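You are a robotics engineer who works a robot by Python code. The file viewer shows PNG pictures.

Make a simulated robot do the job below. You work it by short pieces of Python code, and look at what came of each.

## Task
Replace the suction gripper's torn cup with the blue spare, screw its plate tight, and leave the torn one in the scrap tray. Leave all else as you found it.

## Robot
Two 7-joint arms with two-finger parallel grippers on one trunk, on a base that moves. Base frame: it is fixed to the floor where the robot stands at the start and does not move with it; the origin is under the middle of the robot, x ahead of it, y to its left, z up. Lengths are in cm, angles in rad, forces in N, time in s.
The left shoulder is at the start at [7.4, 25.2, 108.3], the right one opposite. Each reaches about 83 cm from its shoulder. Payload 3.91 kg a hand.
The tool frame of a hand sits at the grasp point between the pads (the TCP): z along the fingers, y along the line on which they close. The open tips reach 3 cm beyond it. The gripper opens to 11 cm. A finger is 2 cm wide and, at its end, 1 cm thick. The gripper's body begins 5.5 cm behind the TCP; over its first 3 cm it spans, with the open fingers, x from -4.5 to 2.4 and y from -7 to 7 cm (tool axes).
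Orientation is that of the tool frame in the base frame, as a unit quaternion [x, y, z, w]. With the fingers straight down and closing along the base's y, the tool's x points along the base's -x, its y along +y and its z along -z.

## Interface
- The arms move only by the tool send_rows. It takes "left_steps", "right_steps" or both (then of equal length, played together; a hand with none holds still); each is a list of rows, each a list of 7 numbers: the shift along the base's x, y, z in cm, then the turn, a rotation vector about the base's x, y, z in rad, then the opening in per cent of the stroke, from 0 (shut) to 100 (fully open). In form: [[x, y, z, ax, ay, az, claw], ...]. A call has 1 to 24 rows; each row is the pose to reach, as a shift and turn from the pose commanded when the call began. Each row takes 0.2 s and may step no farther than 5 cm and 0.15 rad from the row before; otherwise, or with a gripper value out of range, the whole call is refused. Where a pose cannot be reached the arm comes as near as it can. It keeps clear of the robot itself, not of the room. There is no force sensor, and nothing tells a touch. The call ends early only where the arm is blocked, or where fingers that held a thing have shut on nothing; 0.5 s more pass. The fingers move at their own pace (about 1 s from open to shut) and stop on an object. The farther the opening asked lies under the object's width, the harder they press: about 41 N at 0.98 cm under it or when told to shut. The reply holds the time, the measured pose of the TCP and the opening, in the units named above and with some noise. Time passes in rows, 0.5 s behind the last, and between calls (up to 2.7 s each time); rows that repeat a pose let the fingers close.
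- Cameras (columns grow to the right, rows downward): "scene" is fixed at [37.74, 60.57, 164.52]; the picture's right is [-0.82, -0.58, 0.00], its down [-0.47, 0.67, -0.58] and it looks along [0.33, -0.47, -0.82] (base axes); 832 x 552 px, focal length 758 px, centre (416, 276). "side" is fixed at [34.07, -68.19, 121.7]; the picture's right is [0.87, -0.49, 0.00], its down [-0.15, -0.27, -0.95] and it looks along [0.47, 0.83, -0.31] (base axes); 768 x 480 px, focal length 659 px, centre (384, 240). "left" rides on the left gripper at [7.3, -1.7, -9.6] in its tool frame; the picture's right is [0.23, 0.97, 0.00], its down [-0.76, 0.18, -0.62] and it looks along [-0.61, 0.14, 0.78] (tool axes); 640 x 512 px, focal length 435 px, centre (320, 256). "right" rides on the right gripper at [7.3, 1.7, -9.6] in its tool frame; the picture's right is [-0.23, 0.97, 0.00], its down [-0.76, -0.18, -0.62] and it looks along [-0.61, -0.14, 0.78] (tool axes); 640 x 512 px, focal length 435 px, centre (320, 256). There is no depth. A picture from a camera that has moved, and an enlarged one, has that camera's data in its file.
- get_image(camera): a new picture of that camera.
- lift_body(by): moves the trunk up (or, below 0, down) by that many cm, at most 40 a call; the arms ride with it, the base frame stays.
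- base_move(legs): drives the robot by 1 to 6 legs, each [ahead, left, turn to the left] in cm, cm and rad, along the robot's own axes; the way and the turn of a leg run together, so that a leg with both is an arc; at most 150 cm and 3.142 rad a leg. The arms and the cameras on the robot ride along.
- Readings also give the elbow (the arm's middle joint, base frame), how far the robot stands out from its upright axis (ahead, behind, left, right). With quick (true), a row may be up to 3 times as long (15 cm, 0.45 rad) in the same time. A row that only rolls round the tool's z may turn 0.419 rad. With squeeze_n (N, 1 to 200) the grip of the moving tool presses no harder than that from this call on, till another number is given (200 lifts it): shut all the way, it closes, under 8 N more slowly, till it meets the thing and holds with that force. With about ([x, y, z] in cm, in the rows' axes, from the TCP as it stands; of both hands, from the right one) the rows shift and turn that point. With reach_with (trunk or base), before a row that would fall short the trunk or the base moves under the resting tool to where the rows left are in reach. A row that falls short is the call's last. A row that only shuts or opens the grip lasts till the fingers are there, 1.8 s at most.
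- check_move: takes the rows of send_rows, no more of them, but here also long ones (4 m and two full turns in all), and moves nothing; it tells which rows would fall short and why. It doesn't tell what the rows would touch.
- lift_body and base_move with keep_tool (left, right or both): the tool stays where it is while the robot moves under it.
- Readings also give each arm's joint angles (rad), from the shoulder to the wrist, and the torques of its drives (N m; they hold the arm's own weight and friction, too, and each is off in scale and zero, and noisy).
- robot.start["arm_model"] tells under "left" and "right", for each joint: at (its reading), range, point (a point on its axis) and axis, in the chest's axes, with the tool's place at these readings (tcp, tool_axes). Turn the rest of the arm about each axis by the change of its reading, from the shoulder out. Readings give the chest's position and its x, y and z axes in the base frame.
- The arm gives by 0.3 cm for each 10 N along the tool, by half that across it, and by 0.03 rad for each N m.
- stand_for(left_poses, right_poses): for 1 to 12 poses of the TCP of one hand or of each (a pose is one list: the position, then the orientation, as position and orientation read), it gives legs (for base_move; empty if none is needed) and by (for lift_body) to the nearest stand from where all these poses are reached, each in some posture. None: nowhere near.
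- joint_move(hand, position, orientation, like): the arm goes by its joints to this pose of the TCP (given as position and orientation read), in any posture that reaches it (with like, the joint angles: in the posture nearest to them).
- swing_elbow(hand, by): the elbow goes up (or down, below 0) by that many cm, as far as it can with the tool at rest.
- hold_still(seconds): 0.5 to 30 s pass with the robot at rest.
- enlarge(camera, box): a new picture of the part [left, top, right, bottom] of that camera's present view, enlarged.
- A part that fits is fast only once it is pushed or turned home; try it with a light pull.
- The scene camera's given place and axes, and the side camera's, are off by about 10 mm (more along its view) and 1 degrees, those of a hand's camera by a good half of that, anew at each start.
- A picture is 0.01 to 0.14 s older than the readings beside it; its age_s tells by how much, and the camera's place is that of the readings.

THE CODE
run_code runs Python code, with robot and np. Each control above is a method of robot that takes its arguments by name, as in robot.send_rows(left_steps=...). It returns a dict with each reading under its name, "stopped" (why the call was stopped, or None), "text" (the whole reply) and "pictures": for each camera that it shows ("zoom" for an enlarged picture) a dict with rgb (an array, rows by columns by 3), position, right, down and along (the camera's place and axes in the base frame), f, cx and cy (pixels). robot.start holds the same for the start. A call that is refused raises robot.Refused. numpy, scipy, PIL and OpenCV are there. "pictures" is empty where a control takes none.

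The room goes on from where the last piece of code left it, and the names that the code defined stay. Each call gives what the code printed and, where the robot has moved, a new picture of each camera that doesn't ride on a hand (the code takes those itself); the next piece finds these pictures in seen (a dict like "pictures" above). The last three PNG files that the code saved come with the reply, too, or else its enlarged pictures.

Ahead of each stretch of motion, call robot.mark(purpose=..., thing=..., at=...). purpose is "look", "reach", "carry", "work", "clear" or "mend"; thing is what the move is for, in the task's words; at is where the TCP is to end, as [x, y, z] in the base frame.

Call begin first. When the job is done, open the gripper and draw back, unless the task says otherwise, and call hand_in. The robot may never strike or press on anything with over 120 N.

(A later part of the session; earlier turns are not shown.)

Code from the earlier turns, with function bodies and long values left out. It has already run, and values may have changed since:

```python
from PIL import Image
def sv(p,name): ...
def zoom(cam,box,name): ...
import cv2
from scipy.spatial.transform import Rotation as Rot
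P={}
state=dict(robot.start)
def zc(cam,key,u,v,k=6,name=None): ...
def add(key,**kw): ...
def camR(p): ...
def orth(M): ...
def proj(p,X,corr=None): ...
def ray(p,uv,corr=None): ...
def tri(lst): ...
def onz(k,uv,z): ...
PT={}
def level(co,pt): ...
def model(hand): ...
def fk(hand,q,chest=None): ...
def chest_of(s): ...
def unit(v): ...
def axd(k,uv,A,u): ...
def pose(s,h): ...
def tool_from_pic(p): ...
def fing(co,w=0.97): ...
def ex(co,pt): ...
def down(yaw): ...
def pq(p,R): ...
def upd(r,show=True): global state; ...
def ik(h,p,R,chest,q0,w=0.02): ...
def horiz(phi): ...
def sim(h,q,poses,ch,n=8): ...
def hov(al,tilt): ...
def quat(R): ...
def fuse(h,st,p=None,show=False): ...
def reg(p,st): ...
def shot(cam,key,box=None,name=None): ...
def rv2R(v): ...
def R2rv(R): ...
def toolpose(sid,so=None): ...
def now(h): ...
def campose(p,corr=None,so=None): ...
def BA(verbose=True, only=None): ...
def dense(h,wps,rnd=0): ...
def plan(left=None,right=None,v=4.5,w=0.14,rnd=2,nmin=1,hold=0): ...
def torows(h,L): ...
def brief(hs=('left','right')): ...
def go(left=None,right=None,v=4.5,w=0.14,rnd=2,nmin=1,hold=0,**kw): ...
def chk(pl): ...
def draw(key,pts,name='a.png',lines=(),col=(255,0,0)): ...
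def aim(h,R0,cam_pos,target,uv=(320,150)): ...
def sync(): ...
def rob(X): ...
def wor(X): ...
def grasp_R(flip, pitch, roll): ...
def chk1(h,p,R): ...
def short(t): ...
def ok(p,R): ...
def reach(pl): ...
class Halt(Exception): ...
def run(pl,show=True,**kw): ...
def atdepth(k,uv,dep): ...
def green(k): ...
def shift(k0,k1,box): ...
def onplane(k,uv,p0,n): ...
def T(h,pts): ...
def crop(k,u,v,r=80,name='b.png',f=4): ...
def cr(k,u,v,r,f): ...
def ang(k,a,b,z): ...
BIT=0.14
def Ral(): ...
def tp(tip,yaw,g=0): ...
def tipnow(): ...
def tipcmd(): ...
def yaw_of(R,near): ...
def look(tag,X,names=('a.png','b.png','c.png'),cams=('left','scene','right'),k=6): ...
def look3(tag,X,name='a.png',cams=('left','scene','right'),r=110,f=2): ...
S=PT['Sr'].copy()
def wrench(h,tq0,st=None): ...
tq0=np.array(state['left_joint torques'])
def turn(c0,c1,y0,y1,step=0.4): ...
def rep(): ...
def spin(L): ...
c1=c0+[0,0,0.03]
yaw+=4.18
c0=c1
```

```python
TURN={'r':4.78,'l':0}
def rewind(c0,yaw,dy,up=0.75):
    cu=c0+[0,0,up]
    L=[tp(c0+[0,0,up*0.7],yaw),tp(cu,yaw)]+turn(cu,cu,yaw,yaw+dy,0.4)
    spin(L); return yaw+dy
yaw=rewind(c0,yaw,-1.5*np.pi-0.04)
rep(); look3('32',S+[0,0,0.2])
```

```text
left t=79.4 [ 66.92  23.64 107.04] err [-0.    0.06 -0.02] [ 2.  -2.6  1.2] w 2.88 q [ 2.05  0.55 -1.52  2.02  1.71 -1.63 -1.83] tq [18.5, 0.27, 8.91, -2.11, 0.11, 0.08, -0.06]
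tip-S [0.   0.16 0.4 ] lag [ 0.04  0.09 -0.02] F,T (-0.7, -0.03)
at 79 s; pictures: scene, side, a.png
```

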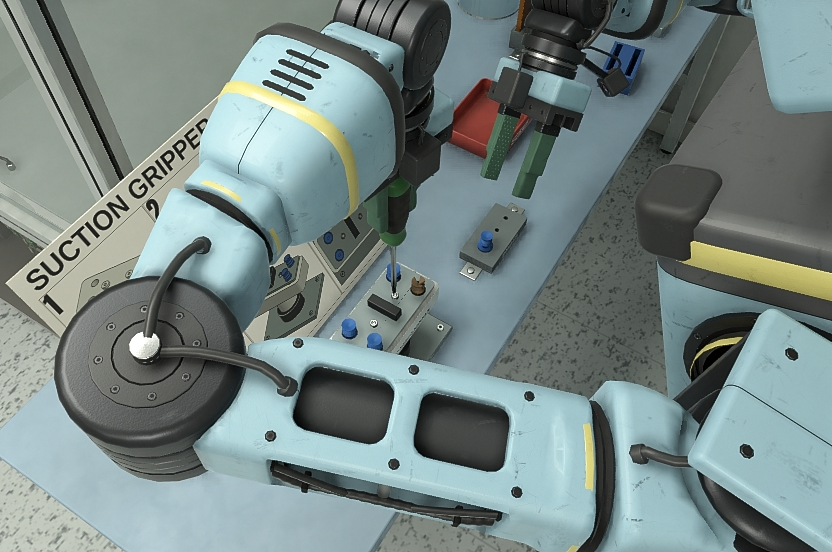

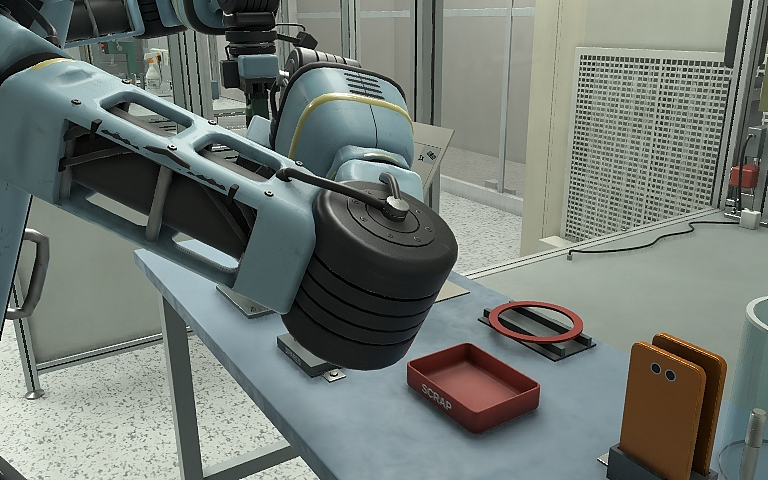

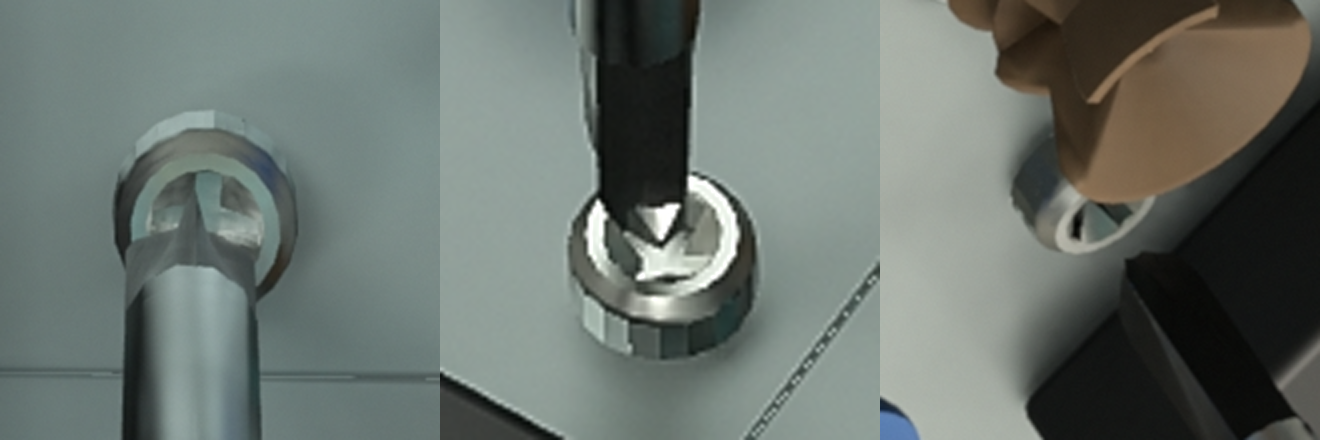

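```python
SOFF=np.array([-0.04,0.04,0]); PITCH=0.08
def strip(tag,X,cams=('left','scene','right')):
    look3(tag,X,'t.png',cams); return np.array(Image.open('t.png'))
def unscrew_stroke(which,yaw,dy=1.5*np.pi+0.04,press=0.42):
    S=PT['S'+which]; rise=TURN[which]/2/np.pi*PITCH
    c=tipcmd(); c[:2]+=0.6*(S+SOFF-tipnow())[:2]; top=S[2]+rise
    a=np.array([c[0],c[1],top+0.1]); b=np.array([c[0],c[1],top-press]); e=b+[0,0,dy/2/np.pi*PITCH]
    spin([tp(a,yaw),tp((a+b)/2,yaw),tp(b,yaw),tp(b,yaw+0.1)]+turn(b,e,yaw+0.1,yaw+dy))
    TURN[which]+=dy-0.04
    return e,yaw+dy
import os
rows=[]
for i in range(2):
    c0,yaw=unscrew_stroke('r',yaw); rep(); rows.append(strip('33',S+[0,0,0.2]))
    yaw=rewind(c0,yaw,-1.5*np.pi-0.05,0.8); rep(); rows.append(strip('34',S+[0,0,0.2]))
    sh=shift('s32','s34',(392,285,442,315)); print('screw shift',sh)
    if sh[1]<-3*(i+1) or sh[2]<0.8: break
os.remove('t.png'); Image.fromarray(np.vstack(rows)).resize((990,330*len(rows))).save('a.png'); print(TURN)
```

```text
left t=83.1 [ 66.91  23.55 106.5 ] err [0.07 0.08 0.16] [ 1.7 -0.5  4.1] w 2.86 q [ 2.3   0.53 -1.81  2.02  1.84 -1.39  2.88] tq [16.19, -0.44, 6.8, -2.45, 0.16, 0.05, 0.0]
tip-S [ 0.01  0.1  -0.14] lag [0.08 0.11 0.16] F,T (-6.8, 0.03)
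left t=86.3 [ 67.    23.49 107.06] err [ 0.11 -0.03 -0.09] [ 0.8 -0.   4.6] w 2.86 q [ 2.02  0.55 -1.49  2.01  1.7  -1.66 -1.83] tq [18.71, 0.73, 9.19, -1.29, 0.04, -0.03, 0.08]
tip-S [ 0.04 -0.02  0.41] lag [ 0.11 -0.01 -0.09] F,T (-0.1, 0.11)
screw shift (0.11, -1.72, 0.93)
left t=89.9 [ 66.8   23.49 106.55] err [ 0.02 -0.02  0.15] [-1.8 -5.   0.7] w 2.86 q [ 2.25  0.55 -1.76  2.03  1.81 -1.42  2.88] tq [16.93, -0.16, 7.52, -1.65, 0.21, 0.16, -0.03]
tip-S [-0.02 -0.02 -0.09] lag [ 0.1  -0.05  0.15] F,T (-5.0, 0.0)
left t=93.2 [ 66.91  23.57 107.26] err [0.07 0.01 0.06] [ 3.4 -2.4  4.5] w 2.86 q [ 2.02  0.55 -1.48  2.02  1.7  -1.66 -1.84] tq [18.45, 0.56, 9.11, -1.21, -0.05, 0.05, 0.04]
tip-S [-0.01  0.1   0.62] lag [0.11 0.07 0.06] F,T (-0.6, 0.07)
screw shift (-0.07, -3.35, 0.92)
{'r': 14.204777960769379, 'l': 0}
at 93 s; pictures: scene, side, a.png
```

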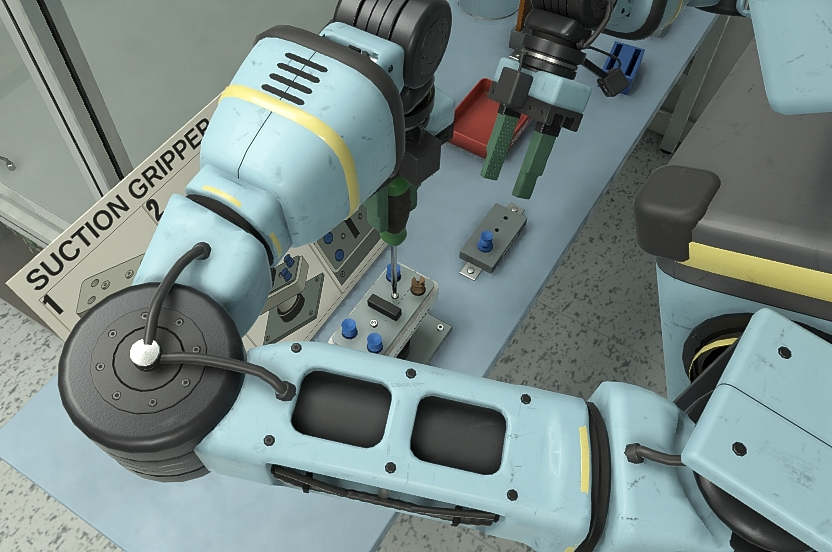

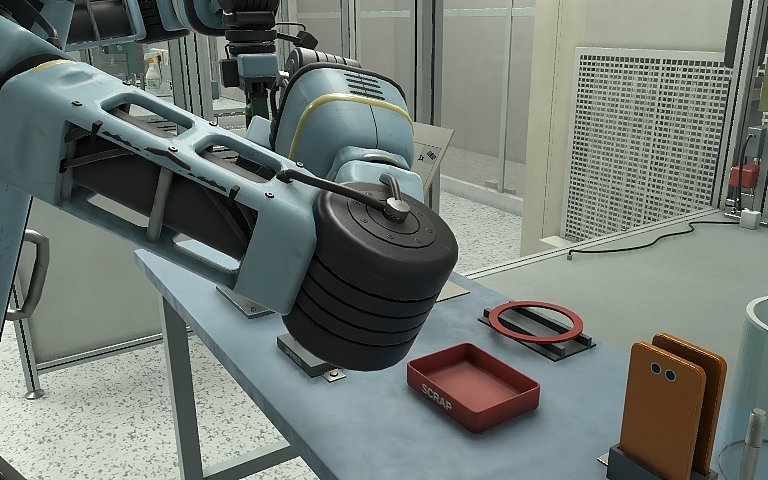

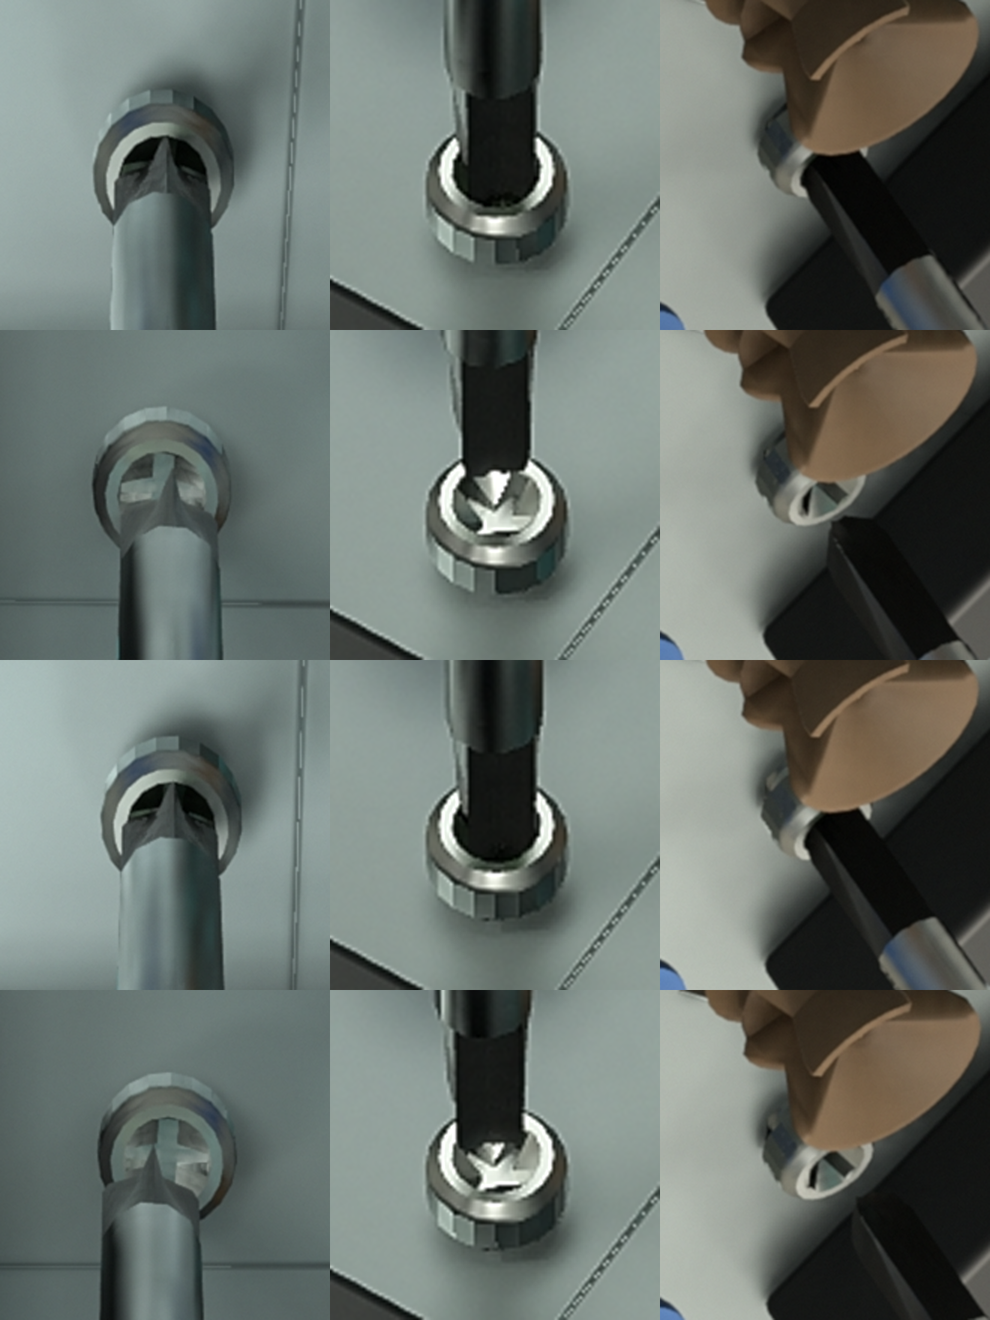

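```python
def slip(): 
    shot('left','lchk'); return shift('l32f','lchk',(275,128,355,160)),shift('l32f','lchk',(262,240,372,290))
def loop(which,yaw,n,ref,last,box):
    S=PT['S'+which]; rows=[]
    for i in range(n):
        c0,yaw=unscrew_stroke(which,yaw); rep(); rows.append(strip('33',S+[0,0,0.2]))
        sh=shift(ref,'s33',box); print('seated shift',sh,'turns',round(TURN[which]/6.283,2))
        if sh[2]>0.7 and not(-2.3<sh[1]-last<-1.1): print('ODD seated'); break
        yaw=rewind(c0,yaw,-1.5*np.pi-0.04,0.8); rows.append(strip('34',S+[0,0,0.2]))
        sh=shift(ref,'s34',box); print('screw shift',sh,'slip',slip())
        if not(-2.3<sh[1]-last<-1.1) or sh[2]<0.75 or abs(sh[0])>1: print('ODD'); break
        last=sh[1]
    os.remove('t.png'); rows=rows[-4:]; Image.fromarray(np.vstack(rows)).resize((990,330*len(rows))).save('a.png'); print(TURN)
    return c0,yaw,last
c0,yaw,last=loop('r',yaw,3,'s32',-3.35,(392,285,442,312))
```

```text
left t=96.8 [ 66.82  23.5  106.54] err [0.05 0.03 0.08] [ 2.1 -5.   2.9] w 2.86 q [ 2.23  0.54 -1.74  2.02  1.8  -1.44  2.87] tq [16.09, -0.94, 7.22, -1.32, 0.51, 0.39, 0.02]
tip-S [-0.    0.06 -0.1 ] lag [0.14 0.06 0.08] F,T (-6.9, 0.05)
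seated shift (65.23, 143.32, 0.56) turns 3.01
left t=100.0 [ 66.88  23.47 107.13] err [ 0.06 -0.04 -0.14] [1.5 2.  1. ] w 2.86 q [ 1.99  0.54 -1.45  2.01  1.68 -1.69 -1.84] tq [19.05, -0.24, 9.37, -1.14, -0.11, -0.01, 0.03]
screw shift (-0.02, -5.08, 0.86) slip ((-0.26, 0.4, 1.0), (-0.03, 0.23, 1.0))
left t=103.7 [ 66.86  23.47 106.68] err [ 0.05 -0.04  0.16] [ 2.1 -4.4 -0.7] w 2.86 q [ 2.19  0.55 -1.7   2.02  1.78 -1.48  2.88] tq [16.88, -0.26, 7.14, -1.52, -0.07, 0.08, -0.01]
tip-S [0.03 0.03 0.04] lag [ 0.12 -0.    0.16] F,T (-5.7, 0.02)
seated shift (-128.05, 167.87, 0.78) turns 3.76
ODD seated
{'r': 23.62955592153876, 'l': 0}
at 104 s; pictures: scene, side, a.png
```

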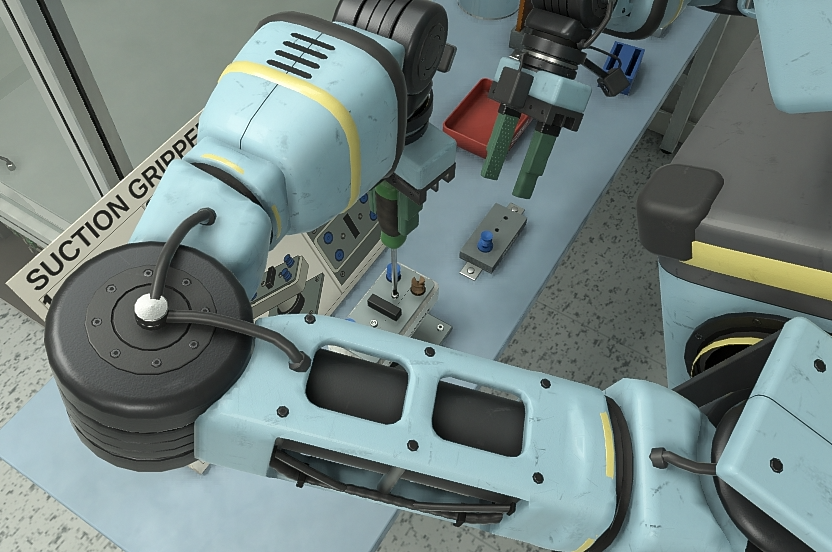

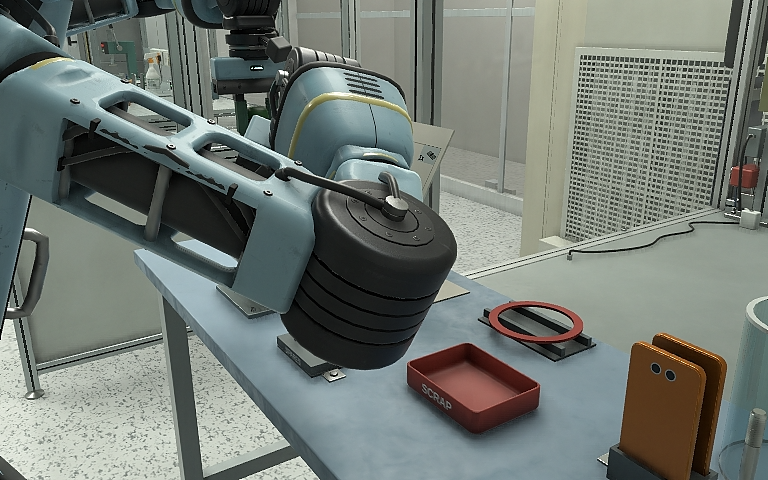

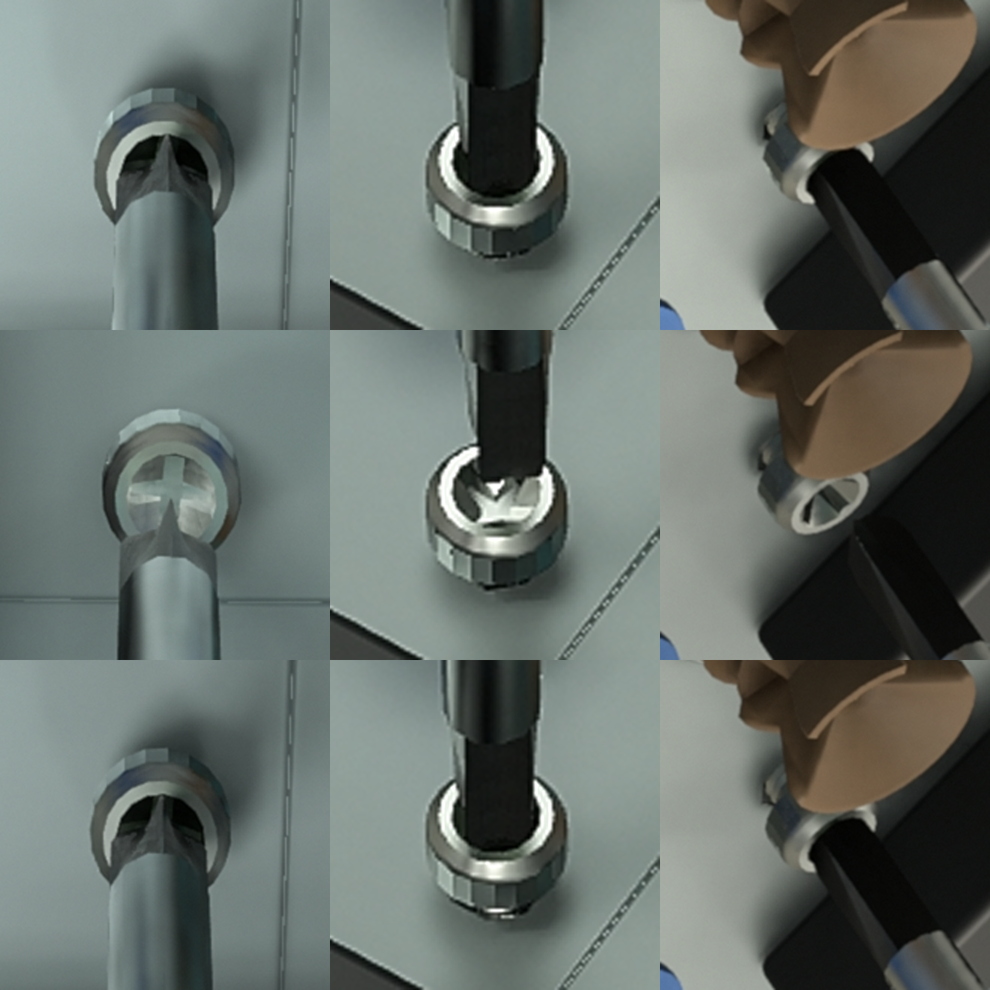

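```python
def shift(k0,k1,box,W=30):
    a=cv2.cvtColor(P[k0]['rgb'],cv2.COLOR_RGB2GRAY).astype(np.float32); b=cv2.cvtColor(P[k1]['rgb'],cv2.COLOR_RGB2GRAY).astype(np.float32)
    x0,y0,x1,y1=box; X0=max(0,x0-W);Y0=max(0,y0-W)
    res=cv2.matchTemplate(b[Y0:y1+W,X0:x1+W],a[y0:y1,x0:x1],cv2.TM_CCOEFF_NORMED); _,mx,_,(x,y)=cv2.minMaxLoc(res)
    def sub(m,c,p): return 0.5*(m-p)/(m-2*c+p)
    try: dx=sub(res[y,x-1],res[y,x],res[y,x+1]); dy=sub(res[y-1,x],res[y,x],res[y+1,x])
    except IndexError: dx=dy=0
    return round(float(x+X0+dx-x0),2),round(float(y+Y0+dy-y0),2),round(mx,2)
def loop(which,yaw,c0,n,ref,last,box):
    # starts seated at the end of a stroke
    S=PT['S'+which]; rows=[]
    for i in range(n):
        yaw=rewind(c0,yaw,-1.5*np.pi-0.04,0.8); rows.append(strip('34',S+[0,0,0.2]))
        sh=shift(ref,'s34',box); print('screw shift',sh,'slip',slip())
        if abs(sh[1]-last)>0.7 or sh[2]<0.7 or abs(sh[0])>1: print('ODD lifted'); break
        c0,yaw=unscrew_stroke(which,yaw); rep(); rows.append(strip('33',S+[0,0,0.2]))
        sh=shift(ref,'s33',box); print('seated shift',sh,'turns',round(TURN[which]/6.283,2))
        if not(-2.2<sh[1]-last<-1.2): print('ODD seated'); break
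        last=sh[1]
    os.remove('t.png'); rows=rows[-4:]; Image.fromarray(np.vstack(rows)).resize((990,330*len(rows))).save('a.png'); print(TURN)
    return c0,yaw,last
BOX=(394,293,440,307)
last=shift('s32','s33',BOX); print(last,shift('s32','s34',BOX))
if -7.3<last[1]<-6.2:
    c0,yaw,last=loop('r',yaw,c0,3,'s32',last[1],BOX)
```

```text
(-0.28, -6.56, 0.89) (-0.03, -4.89, 0.91)
left t=106.8 [ 66.94  23.53 107.28] err [ 0.08 -0.02 -0.04] [ 0.6 -0.7  3.3] w 2.86 q [ 1.98  0.54 -1.44  2.02  1.68 -1.7  -1.84] tq [18.55, 0.35, 9.4, -0.86, -0.11, -0.05, -0.05]
screw shift (-0.2, -6.69, 0.9) slip ((-0.19, 0.55, 0.99), (-0.04, 0.33, 1.0))
left t=110.5 [ 66.78  23.49 106.65] err [-0.   -0.03  0.06] [ 1.9 -0.4  4.3] w 2.86 q [ 2.14  0.55 -1.65  2.02  1.76 -1.52  2.88] tq [17.48, -0.35, 7.6, -1.76, 0.13, 0.0, -0.06]
tip-S [-0.11  0.04  0.01] lag [0.   0.   0.07] F,T (-4.1, -0.03)
seated shift (1.13, -5.88, 0.9) turns 4.51
ODD seated
{'r': 28.341944901923448, 'l': 0}
at 110 s; pictures: scene, side, a.png
```

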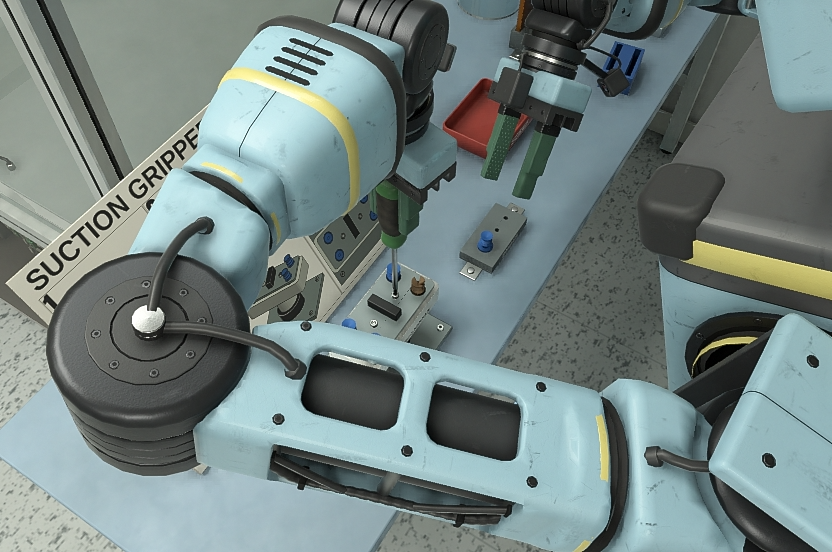

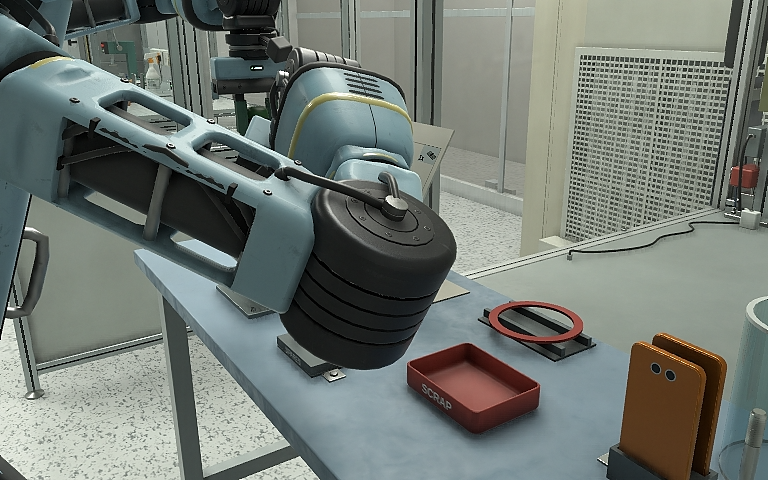

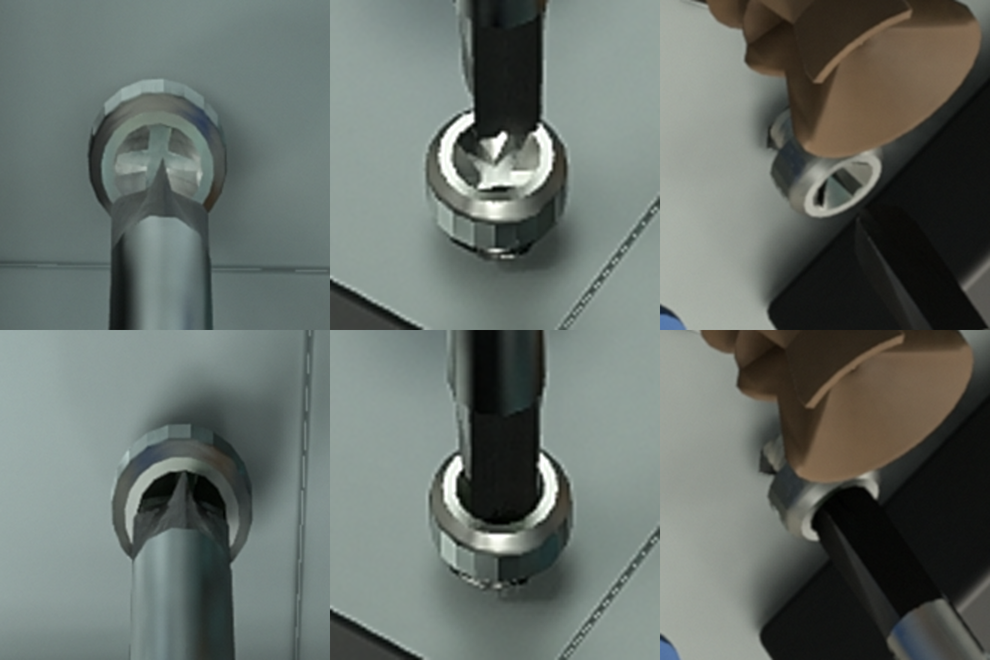

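```python
robot.mark(purpose='work',thing='plate screw',at=[float(x) for x in tp(c0+[0,0,2.8],yaw)[0]])
go(left=[tp(c0+[0,0,2.8],yaw)],v=0.7)
rep(); look3('35',S+[0,0,1.5],r=220,f=1)
```

```text
left t=111.9 [ 66.85  23.5  109.27] err [ 0.06 -0.03 -0.11] [ 2.   0.1 -1. ] w 2.86 q [ 2.2   0.55 -1.62  2.    1.83 -1.55  2.87] tq [18.29, -0.2, 9.29, -2.4, 0.13, 0.0, -0.11]
tip-S [-0.05  0.05  2.63] lag [ 0.06  0.01 -0.11] F,T (-0.2, -0.08)
at 112 s; pictures: scene, side, a.png
```

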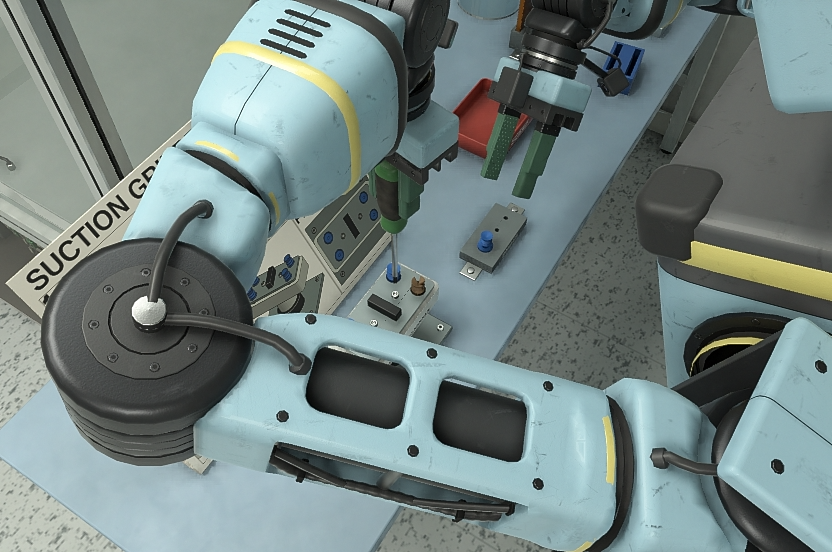

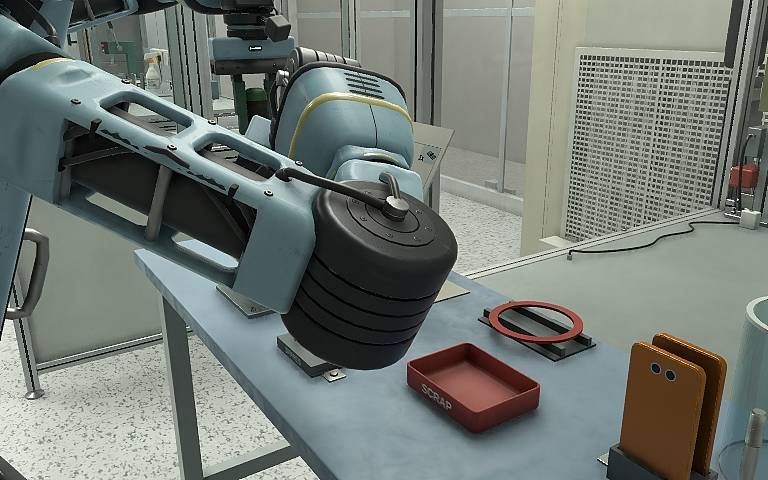

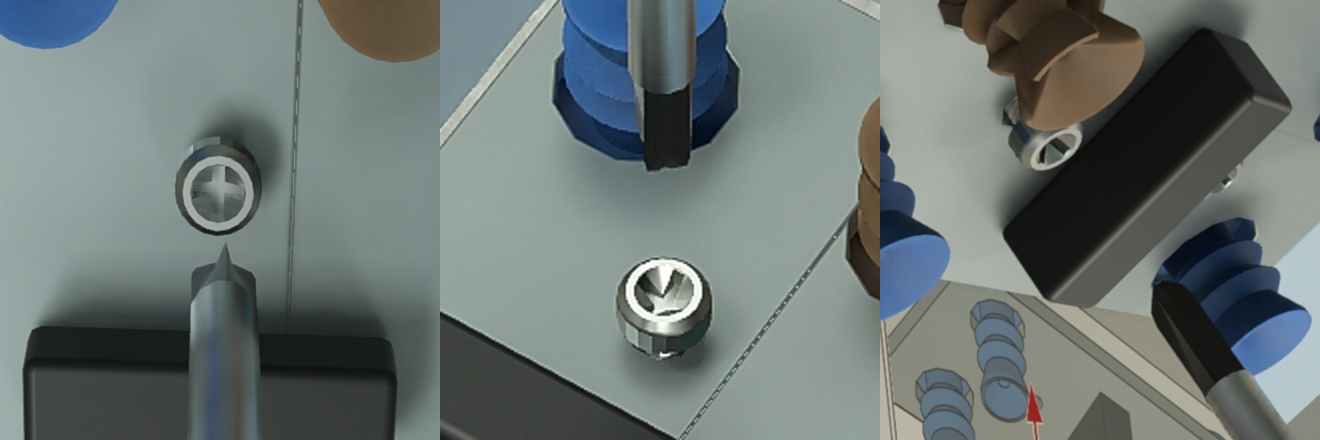

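```python
S=PT['Sl'].copy(); y1=0.12-BIT-np.pi
cS=S+SOFF+[-0.08,-0.01,0]
robot.mark(purpose='reach',thing='second plate screw',at=[float(x) for x in tp(S-[0,0,0.3],y1)[0]])
L=turn(tipcmd(),cS+[0,0,1.9],yaw,y1+1.2)+turn(cS+[0,0,1.9],cS+[0,0,0.4],y1+1.2,y1)
spin(L); yaw=y1
rep(); look3('36',S+[0,0,0.2])
```

```text
refused: row 1 steps farther than a row can; nothing moved
left t=114.8 [ 66.65  28.01 106.89] err [ 0.04  0.09 -0.14] [-3.4 -0.7  1.4] w 2.86 q [ 1.93  0.68 -1.38  2.09  1.66 -1.73 -1.75] tq [17.72, 0.75, 9.04, -1.21, -0.07, 0.09, 0.03]
tip-S [-0.07  0.06  0.26] lag [ 0.05  0.03 -0.14] F,T (-2.0, 0.06)
at 115 s; pictures: scene, side, a.png
```

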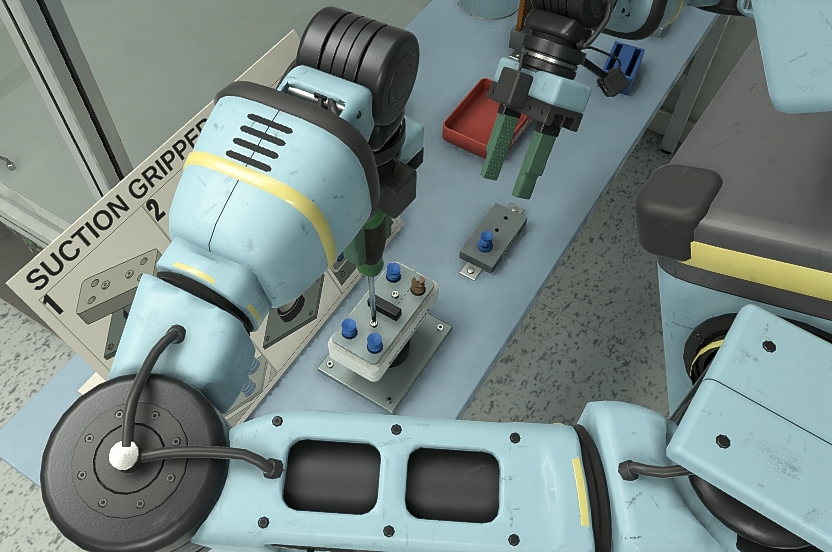

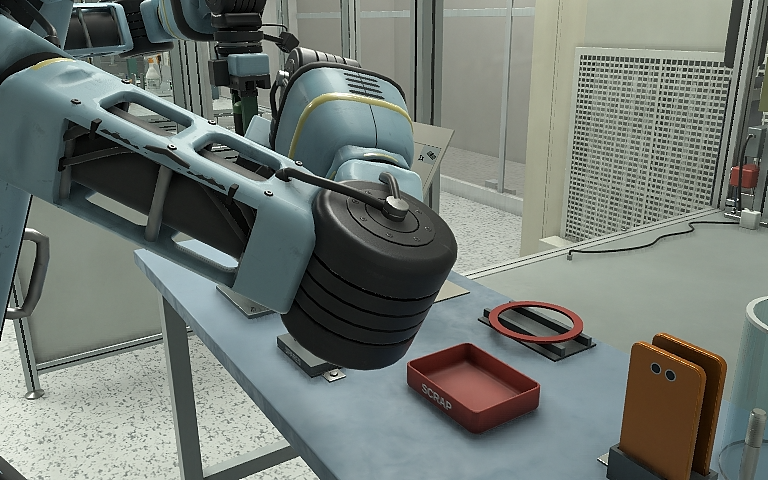

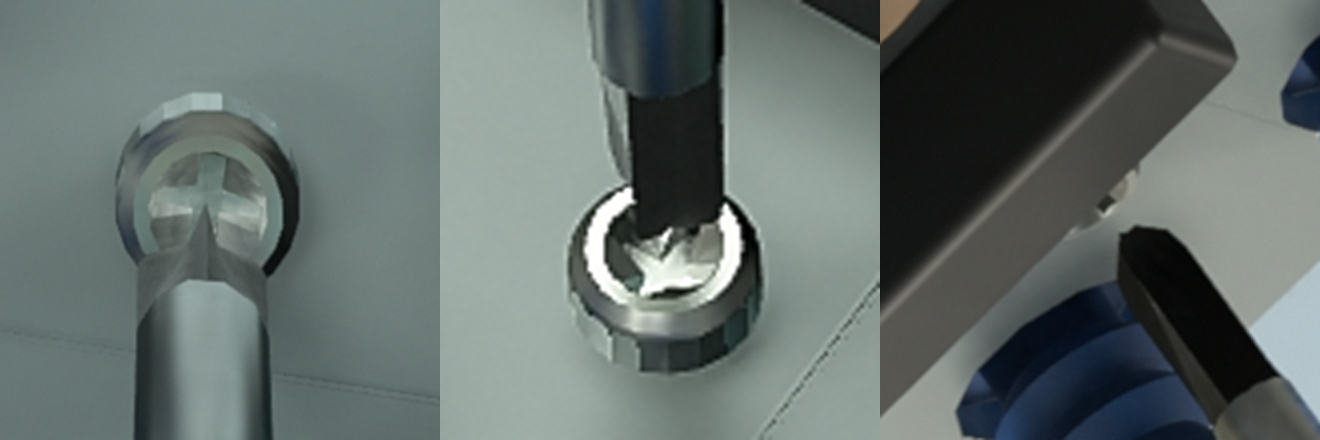

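```python
robot.mark(purpose='work',thing='second plate screw',at=[float(x) for x in tp(S-[0,0,0.3],yaw)[0]])
c=tipcmd()+[0.04,-0.02,0]; a=np.array([c[0],c[1],S[2]+0.1]); b=np.array([c[0],c[1],S[2]-0.45]); c0=b+[0,0,0.07]
spin([tp(a,yaw),tp((a+b)/2,yaw),tp(b,yaw)]+turn(b,b,yaw,yaw+0.45,0.15)+turn(b,c0,yaw+0.45,yaw+4.68)); yaw+=4.68; TURN['l']=4.6
rep(); look3('37',S+[0,0,0.2]); BOXL=(394,298,440,312); last=shift('s36','s37',BOXL); print(last)
```

```text
left t=118.8 [ 66.56  27.8  106.42] err [-0.05 -0.05  0.16] [ 2.9 -5.  -2.3] w 2.86 q [ 2.06  0.69 -1.56  2.09  1.72 -1.6   2.91] tq [15.57, -0.43, 7.31, -1.04, -0.13, 0.55, -0.04]
tip-S [-0.04  0.01 -0.22] lag [ 0.04 -0.    0.16] F,T (-7.8, -0.01)
(0.16, -1.36, 0.91)
at 119 s; pictures: scene, side, a.png
```

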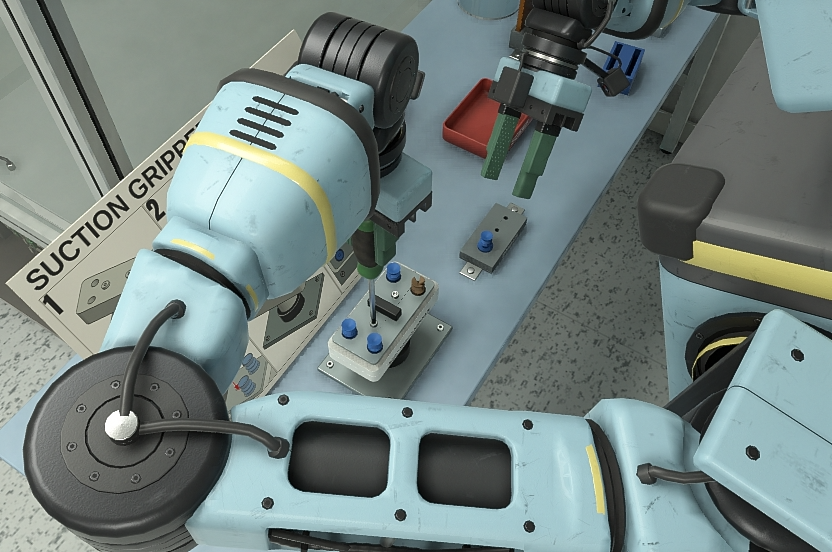

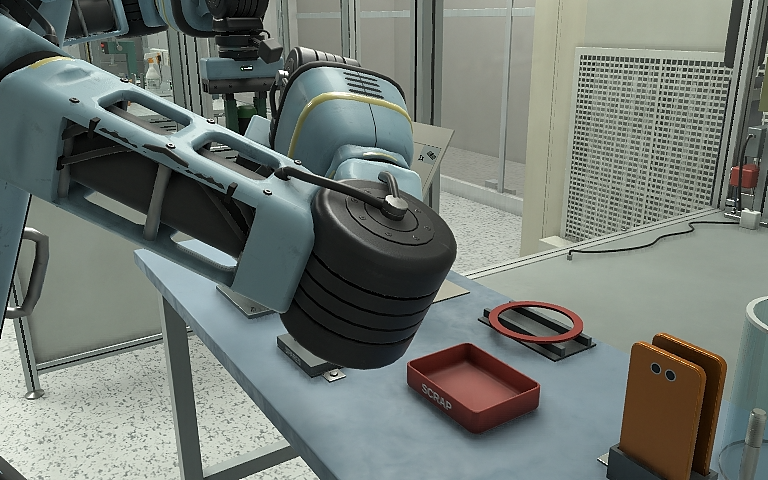

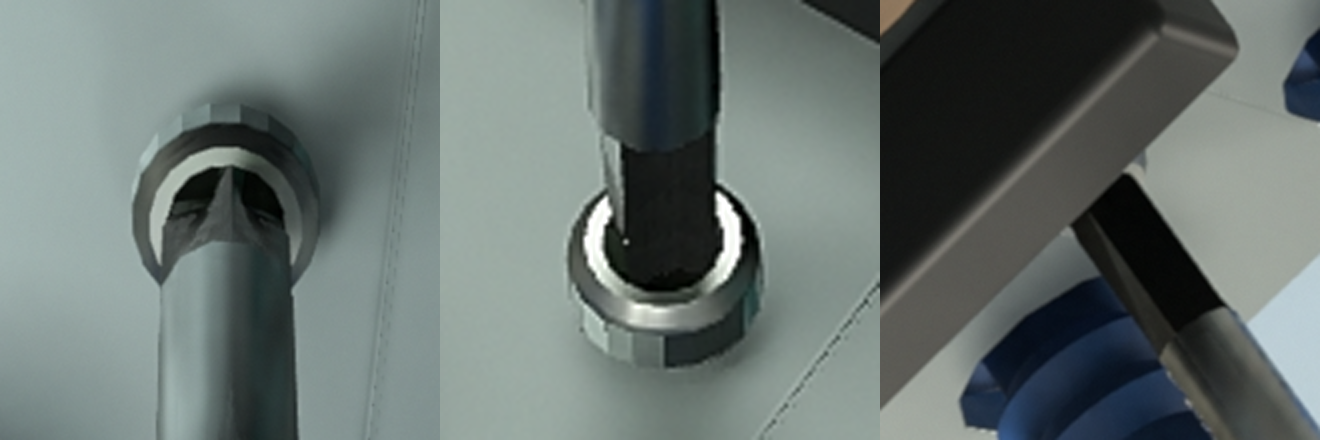

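```python
c0,yaw,last=loop('l',yaw,c0,5,'s36',last[1],BOXL)
```

```text
left t=122.0 [ 66.71  27.75 106.98] err [ 0.06 -0.15 -0.08] [3.4 1.1 0.6] w 2.86 q [ 1.91  0.66 -1.37  2.08  1.66 -1.75 -1.82] tq [18.5, 0.9, 8.96, -0.6, 0.08, 0.07, -0.09]
screw shift (0.21, -1.42, 0.92) slip ((-0.17, 0.94, 0.99), (-0.01, 0.66, 0.99))
left t=125.6 [ 66.62  27.86 106.46] err [ 0.01 -0.07  0.13] [-0.2  0.1  2.8] w 2.86 q [ 2.02  0.69 -1.51  2.08  1.7  -1.63  2.91] tq [16.67, -0.57, 8.08, -1.7, 0.01, 0.19, -0.07]
tip-S [-0.07  0.01 -0.17] lag [ 0.01 -0.07  0.13] F,T (-4.9, -0.04)
seated shift (0.47, -2.87, 0.89) turns 1.48
left t=129.0 [ 66.66  27.99 107.07] err [ 0.    0.01 -0.06] [ 0.1 -0.8  2.9] w 2.86 q [ 1.89  0.66 -1.34  2.08  1.65 -1.77 -1.82] tq [18.35, 0.67, 8.74, -0.97, -0.09, 0.07, -0.06]
screw shift (0.27, -2.9, 0.91) slip ((-0.26, 1.03, 0.99), (-0.02, 0.8, 1.0))
left t=132.6 [ 66.62  27.78 106.52] err [ 0.   -0.12  0.12] [ 2.6  1.  -2.9] w 2.86 q [ 2.    0.68 -1.48  2.08  1.7  -1.66  2.91] tq [16.38, -0.42, 7.11, -1.0, 0.02, 0.16, 0.0]
tip-S [-0.08 -0.03 -0.12] lag [-0.02 -0.08  0.12] F,T (-6.8, 0.03)
seated shift (-0.15, -4.58, 0.89) turns 2.23
left t=135.9 [ 66.62  27.94 107.14] err [-0.05  0.   -0.06] [-1.3 -0.3  1. ] w 2.86 q [ 1.87  0.66 -1.32  2.08  1.64 -1.79 -1.82] tq [18.28, 0.35, 8.57, -0.91, -0.03, -0.09, -0.02]
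screw shift (-0.09, -4.6, 0.91) slip ((-0.37, 1.16, 0.99), (-0.07, 0.9, 1.0))
left t=139.6 [ 66.67  27.86 106.57] err [ 0.01 -0.04  0.12] [-0.6  1.2 -2. ] w 2.9 q [ 1.97  0.68 -1.44  2.08  1.68 -1.69  2.91] tq [16.36, -0.14, 6.93, -1.42, -0.11, -0.07, 0.03]
tip-S [-0.03  0.01 -0.06] lag [-0.01 -0.05  0.12] F,T (-7.0, 0.06)
seated shift (0.23, -6.15, 0.89) turns 2.98
left t=142.9 [ 66.71  27.86 107.13] err [-0.01 -0.09 -0.13] [2.6 2.3 0.7] w 2.9 q [ 1.91  0.66 -1.35  2.08  1.66 -1.77 -1.82] tq [18.46, 0.33, 9.19, -0.65, -0.03, 0.09, 0.04]
screw shift (0.12, -6.17, 0.9) slip ((-0.44, 1.25, 0.99), (-0.08, 0.98, 1.0))
left t=146.5 [ 66.72  27.87 106.69] err [ 0.04 -0.05  0.17] [-0.6  5.2 -0.1] w 2.9 q [ 2.02  0.69 -1.5   2.08  1.71 -1.64  2.9 ] tq [15.42, 0.5, 7.44, -1.6, -0.1, 0.06, 0.0]
tip-S [-0.05  0.01  0.05] lag [-0.05 -0.06  0.17] F,T (-7.7, 0.03)
seated shift (-0.02, -7.67, 0.87) turns 3.73
left t=149.9 [ 66.85  27.92 107.21] err [ 0.12 -0.04 -0.1 ] [ 1.6 -0.8  5.8] w 2.9 q [ 1.88  0.66 -1.32  2.08  1.64 -1.79 -1.82] tq [18.41, 0.57, 8.97, -0.85, -0.11, 0.08, -0.08]
screw shift (0.11, -7.89, 0.89) slip ((-0.46, 1.34, 0.99), (-0.14, 1.1, 1.0))
left t=153.7 [ 66.62  27.89 106.64] err [ 0.04 -0.02  0.07] [0.9 0.6 1.8] w 2.9 q [ 1.98  0.69 -1.45  2.08  1.69 -1.67  2.92] tq [16.52, 1.07, 7.68, -0.81, -0.03, -0.07, 0.0]
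tip-S [-0.08  0.06  0.01] lag [ 0.03 -0.    0.07] F,T (-5.8, 0.03)
seated shift (1.01, -6.44, 0.88) turns 4.48
ODD seated
{'r': 28.341944901923448, 'l': 28.161944901923448}
at 154 s; pictures: scene, side, a.png
```

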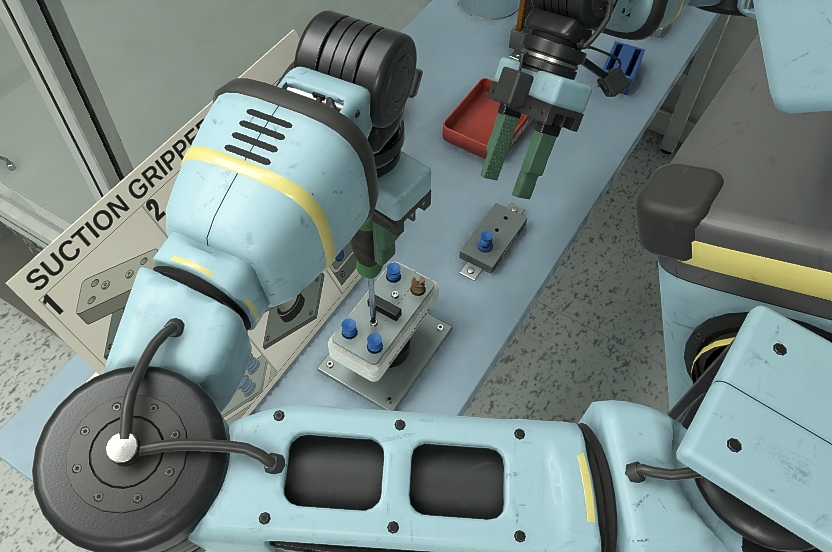

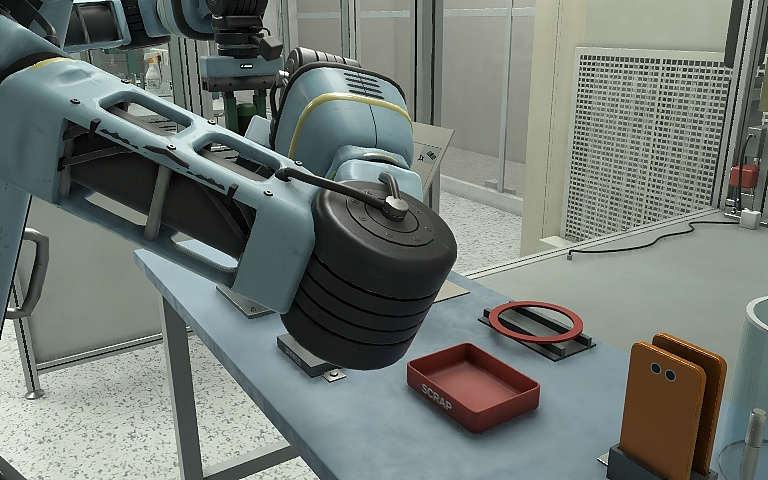

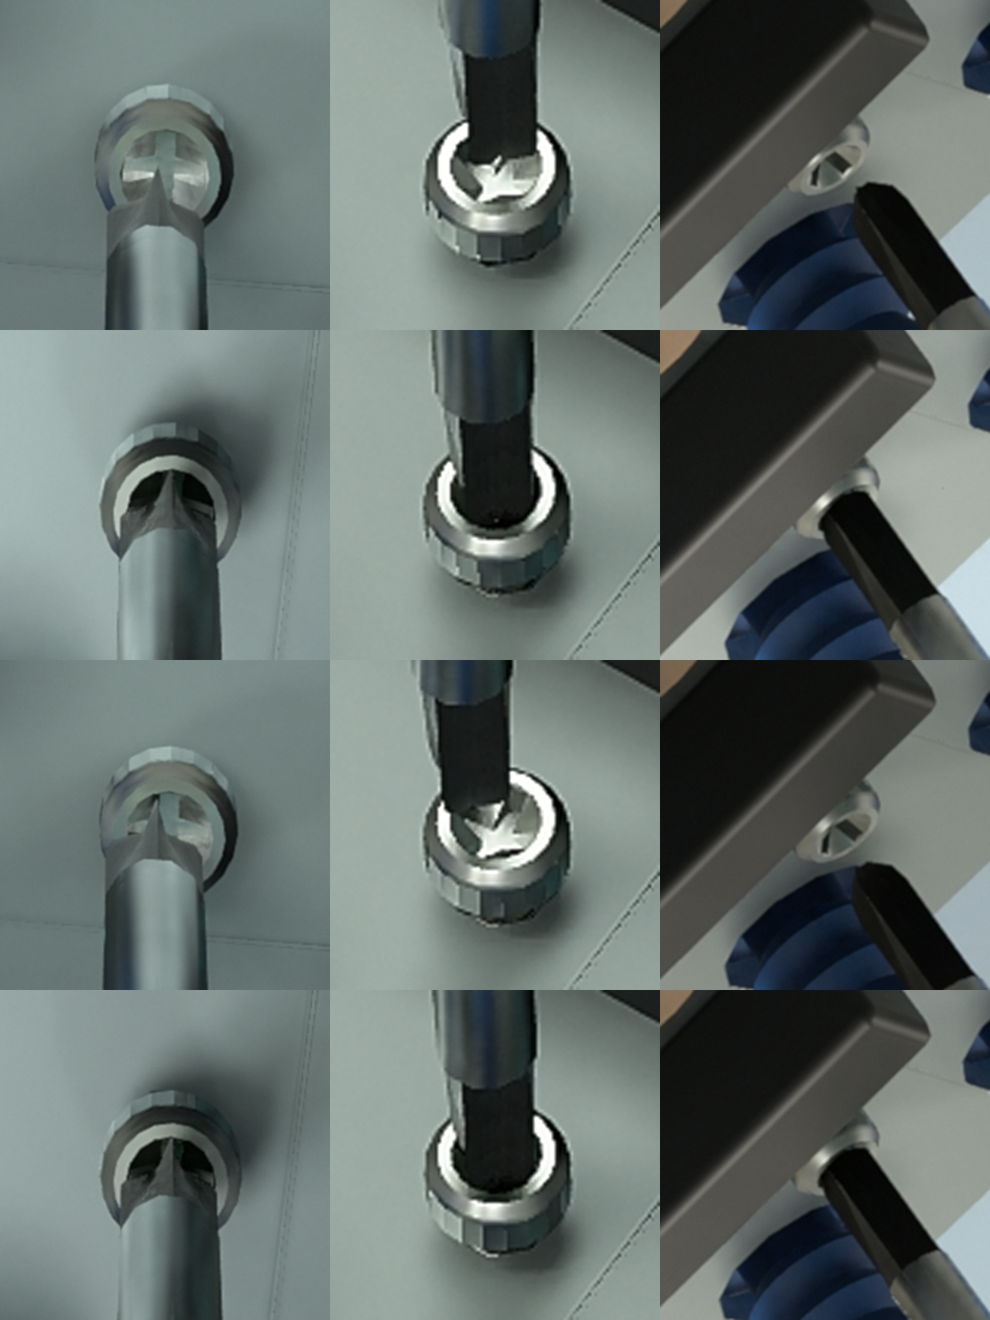

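```python
# handle top corners (approx. virtual corners), plate and tray
hc={'nl':[('s27',(443,398)),('l2_s',(151,220)),('l27_g',(389,348)),('r27_t',(424,132))],
    'fl':[('s27',(267,305)),('l2_s',(500,293)),('l27_g',(270,183))],
    'nr':[('s27',(475,358)),('l2_s',(129,310)),('l27_g',(432,319)),('r27_t',(391,121))],
    'fr':[('s27',(301,267)),('l2_s',(475,387)),('l27_g',(316,148)),('r27_t',(219,294))]}
HC={k:tri(v) for k,v in hc.items()}; print(HC)
C=(PT['Sl']+PT['Sr'])/2; PY=np.arctan2(*(PT['Cfr']-PT['Cfl'])[:2]*[1,-1]); print(C,PY)
Rp=Rot.from_euler('z',PY).as_matrix()
def W(x,y,z): return np.array([C[0],C[1],0])+Rp@np.array([x,y,z],float)
def circ(c,r,n=32): return [np.array(c)+r*np.array([np.cos(a),np.sin(a),0]) for a in np.linspace(0,2*np.pi,n)]
def rect(a,b,z): return [W(-a,-b,z),W(a,-b,z),W(a,b,z),W(-a,b,z),W(-a,-b,z)]
Ls=[rect(3,6,89.17),rect(3,6,88.87),rect(3.4,6.4,88.47),rect(2,.6,90.37),circ(W(-1.7,4.5,89.17),.95),circ(W(1.7,-4.5,89.17),.95),circ(W(1.7,-4.5,90.87),.8)]
draw('d_g',[],'a.png',Ls);draw('s_g',[],'b.png',Ls)
for a,b,c in [((288,361),(246,103),(584,279)),((449,155),(466,264),(277,343)),((66,255),(440,40),(630,435)),((234,67),(674,175),None)]:
    print(tri([('s_sd',a),('d_sd',b)]+([('r0_sd',c)] if c else [])))
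def trect(a,b,z): return [np.array([77.15,-14.6,z])+Rp@[x*a,y*b,0] for x,y in [(-1,-1),(1,-1),(1,1),(-1,1),(-1,-1)]]
draw('s_sd',[],'c.png',[trect(5,6.5,83)])
```

```text
{'nl': array([64.826, 26.128, 90.453]), 'fl': array([68.707, 26.394, 90.424]), 'nr': array([64.864, 25.06 , 90.464]), 'fr': array([68.749, 25.299, 90.462])}
[66.798 25.713 89.536] 0.05584401705448545
[72.198 -8.276 82.923]
[ 72.816 -21.004  82.989]
[81.504 -7.984 82.989]
[ 82.14  -20.41   83.024]
at 154 s; pictures: a.png, b.png, c.png
```

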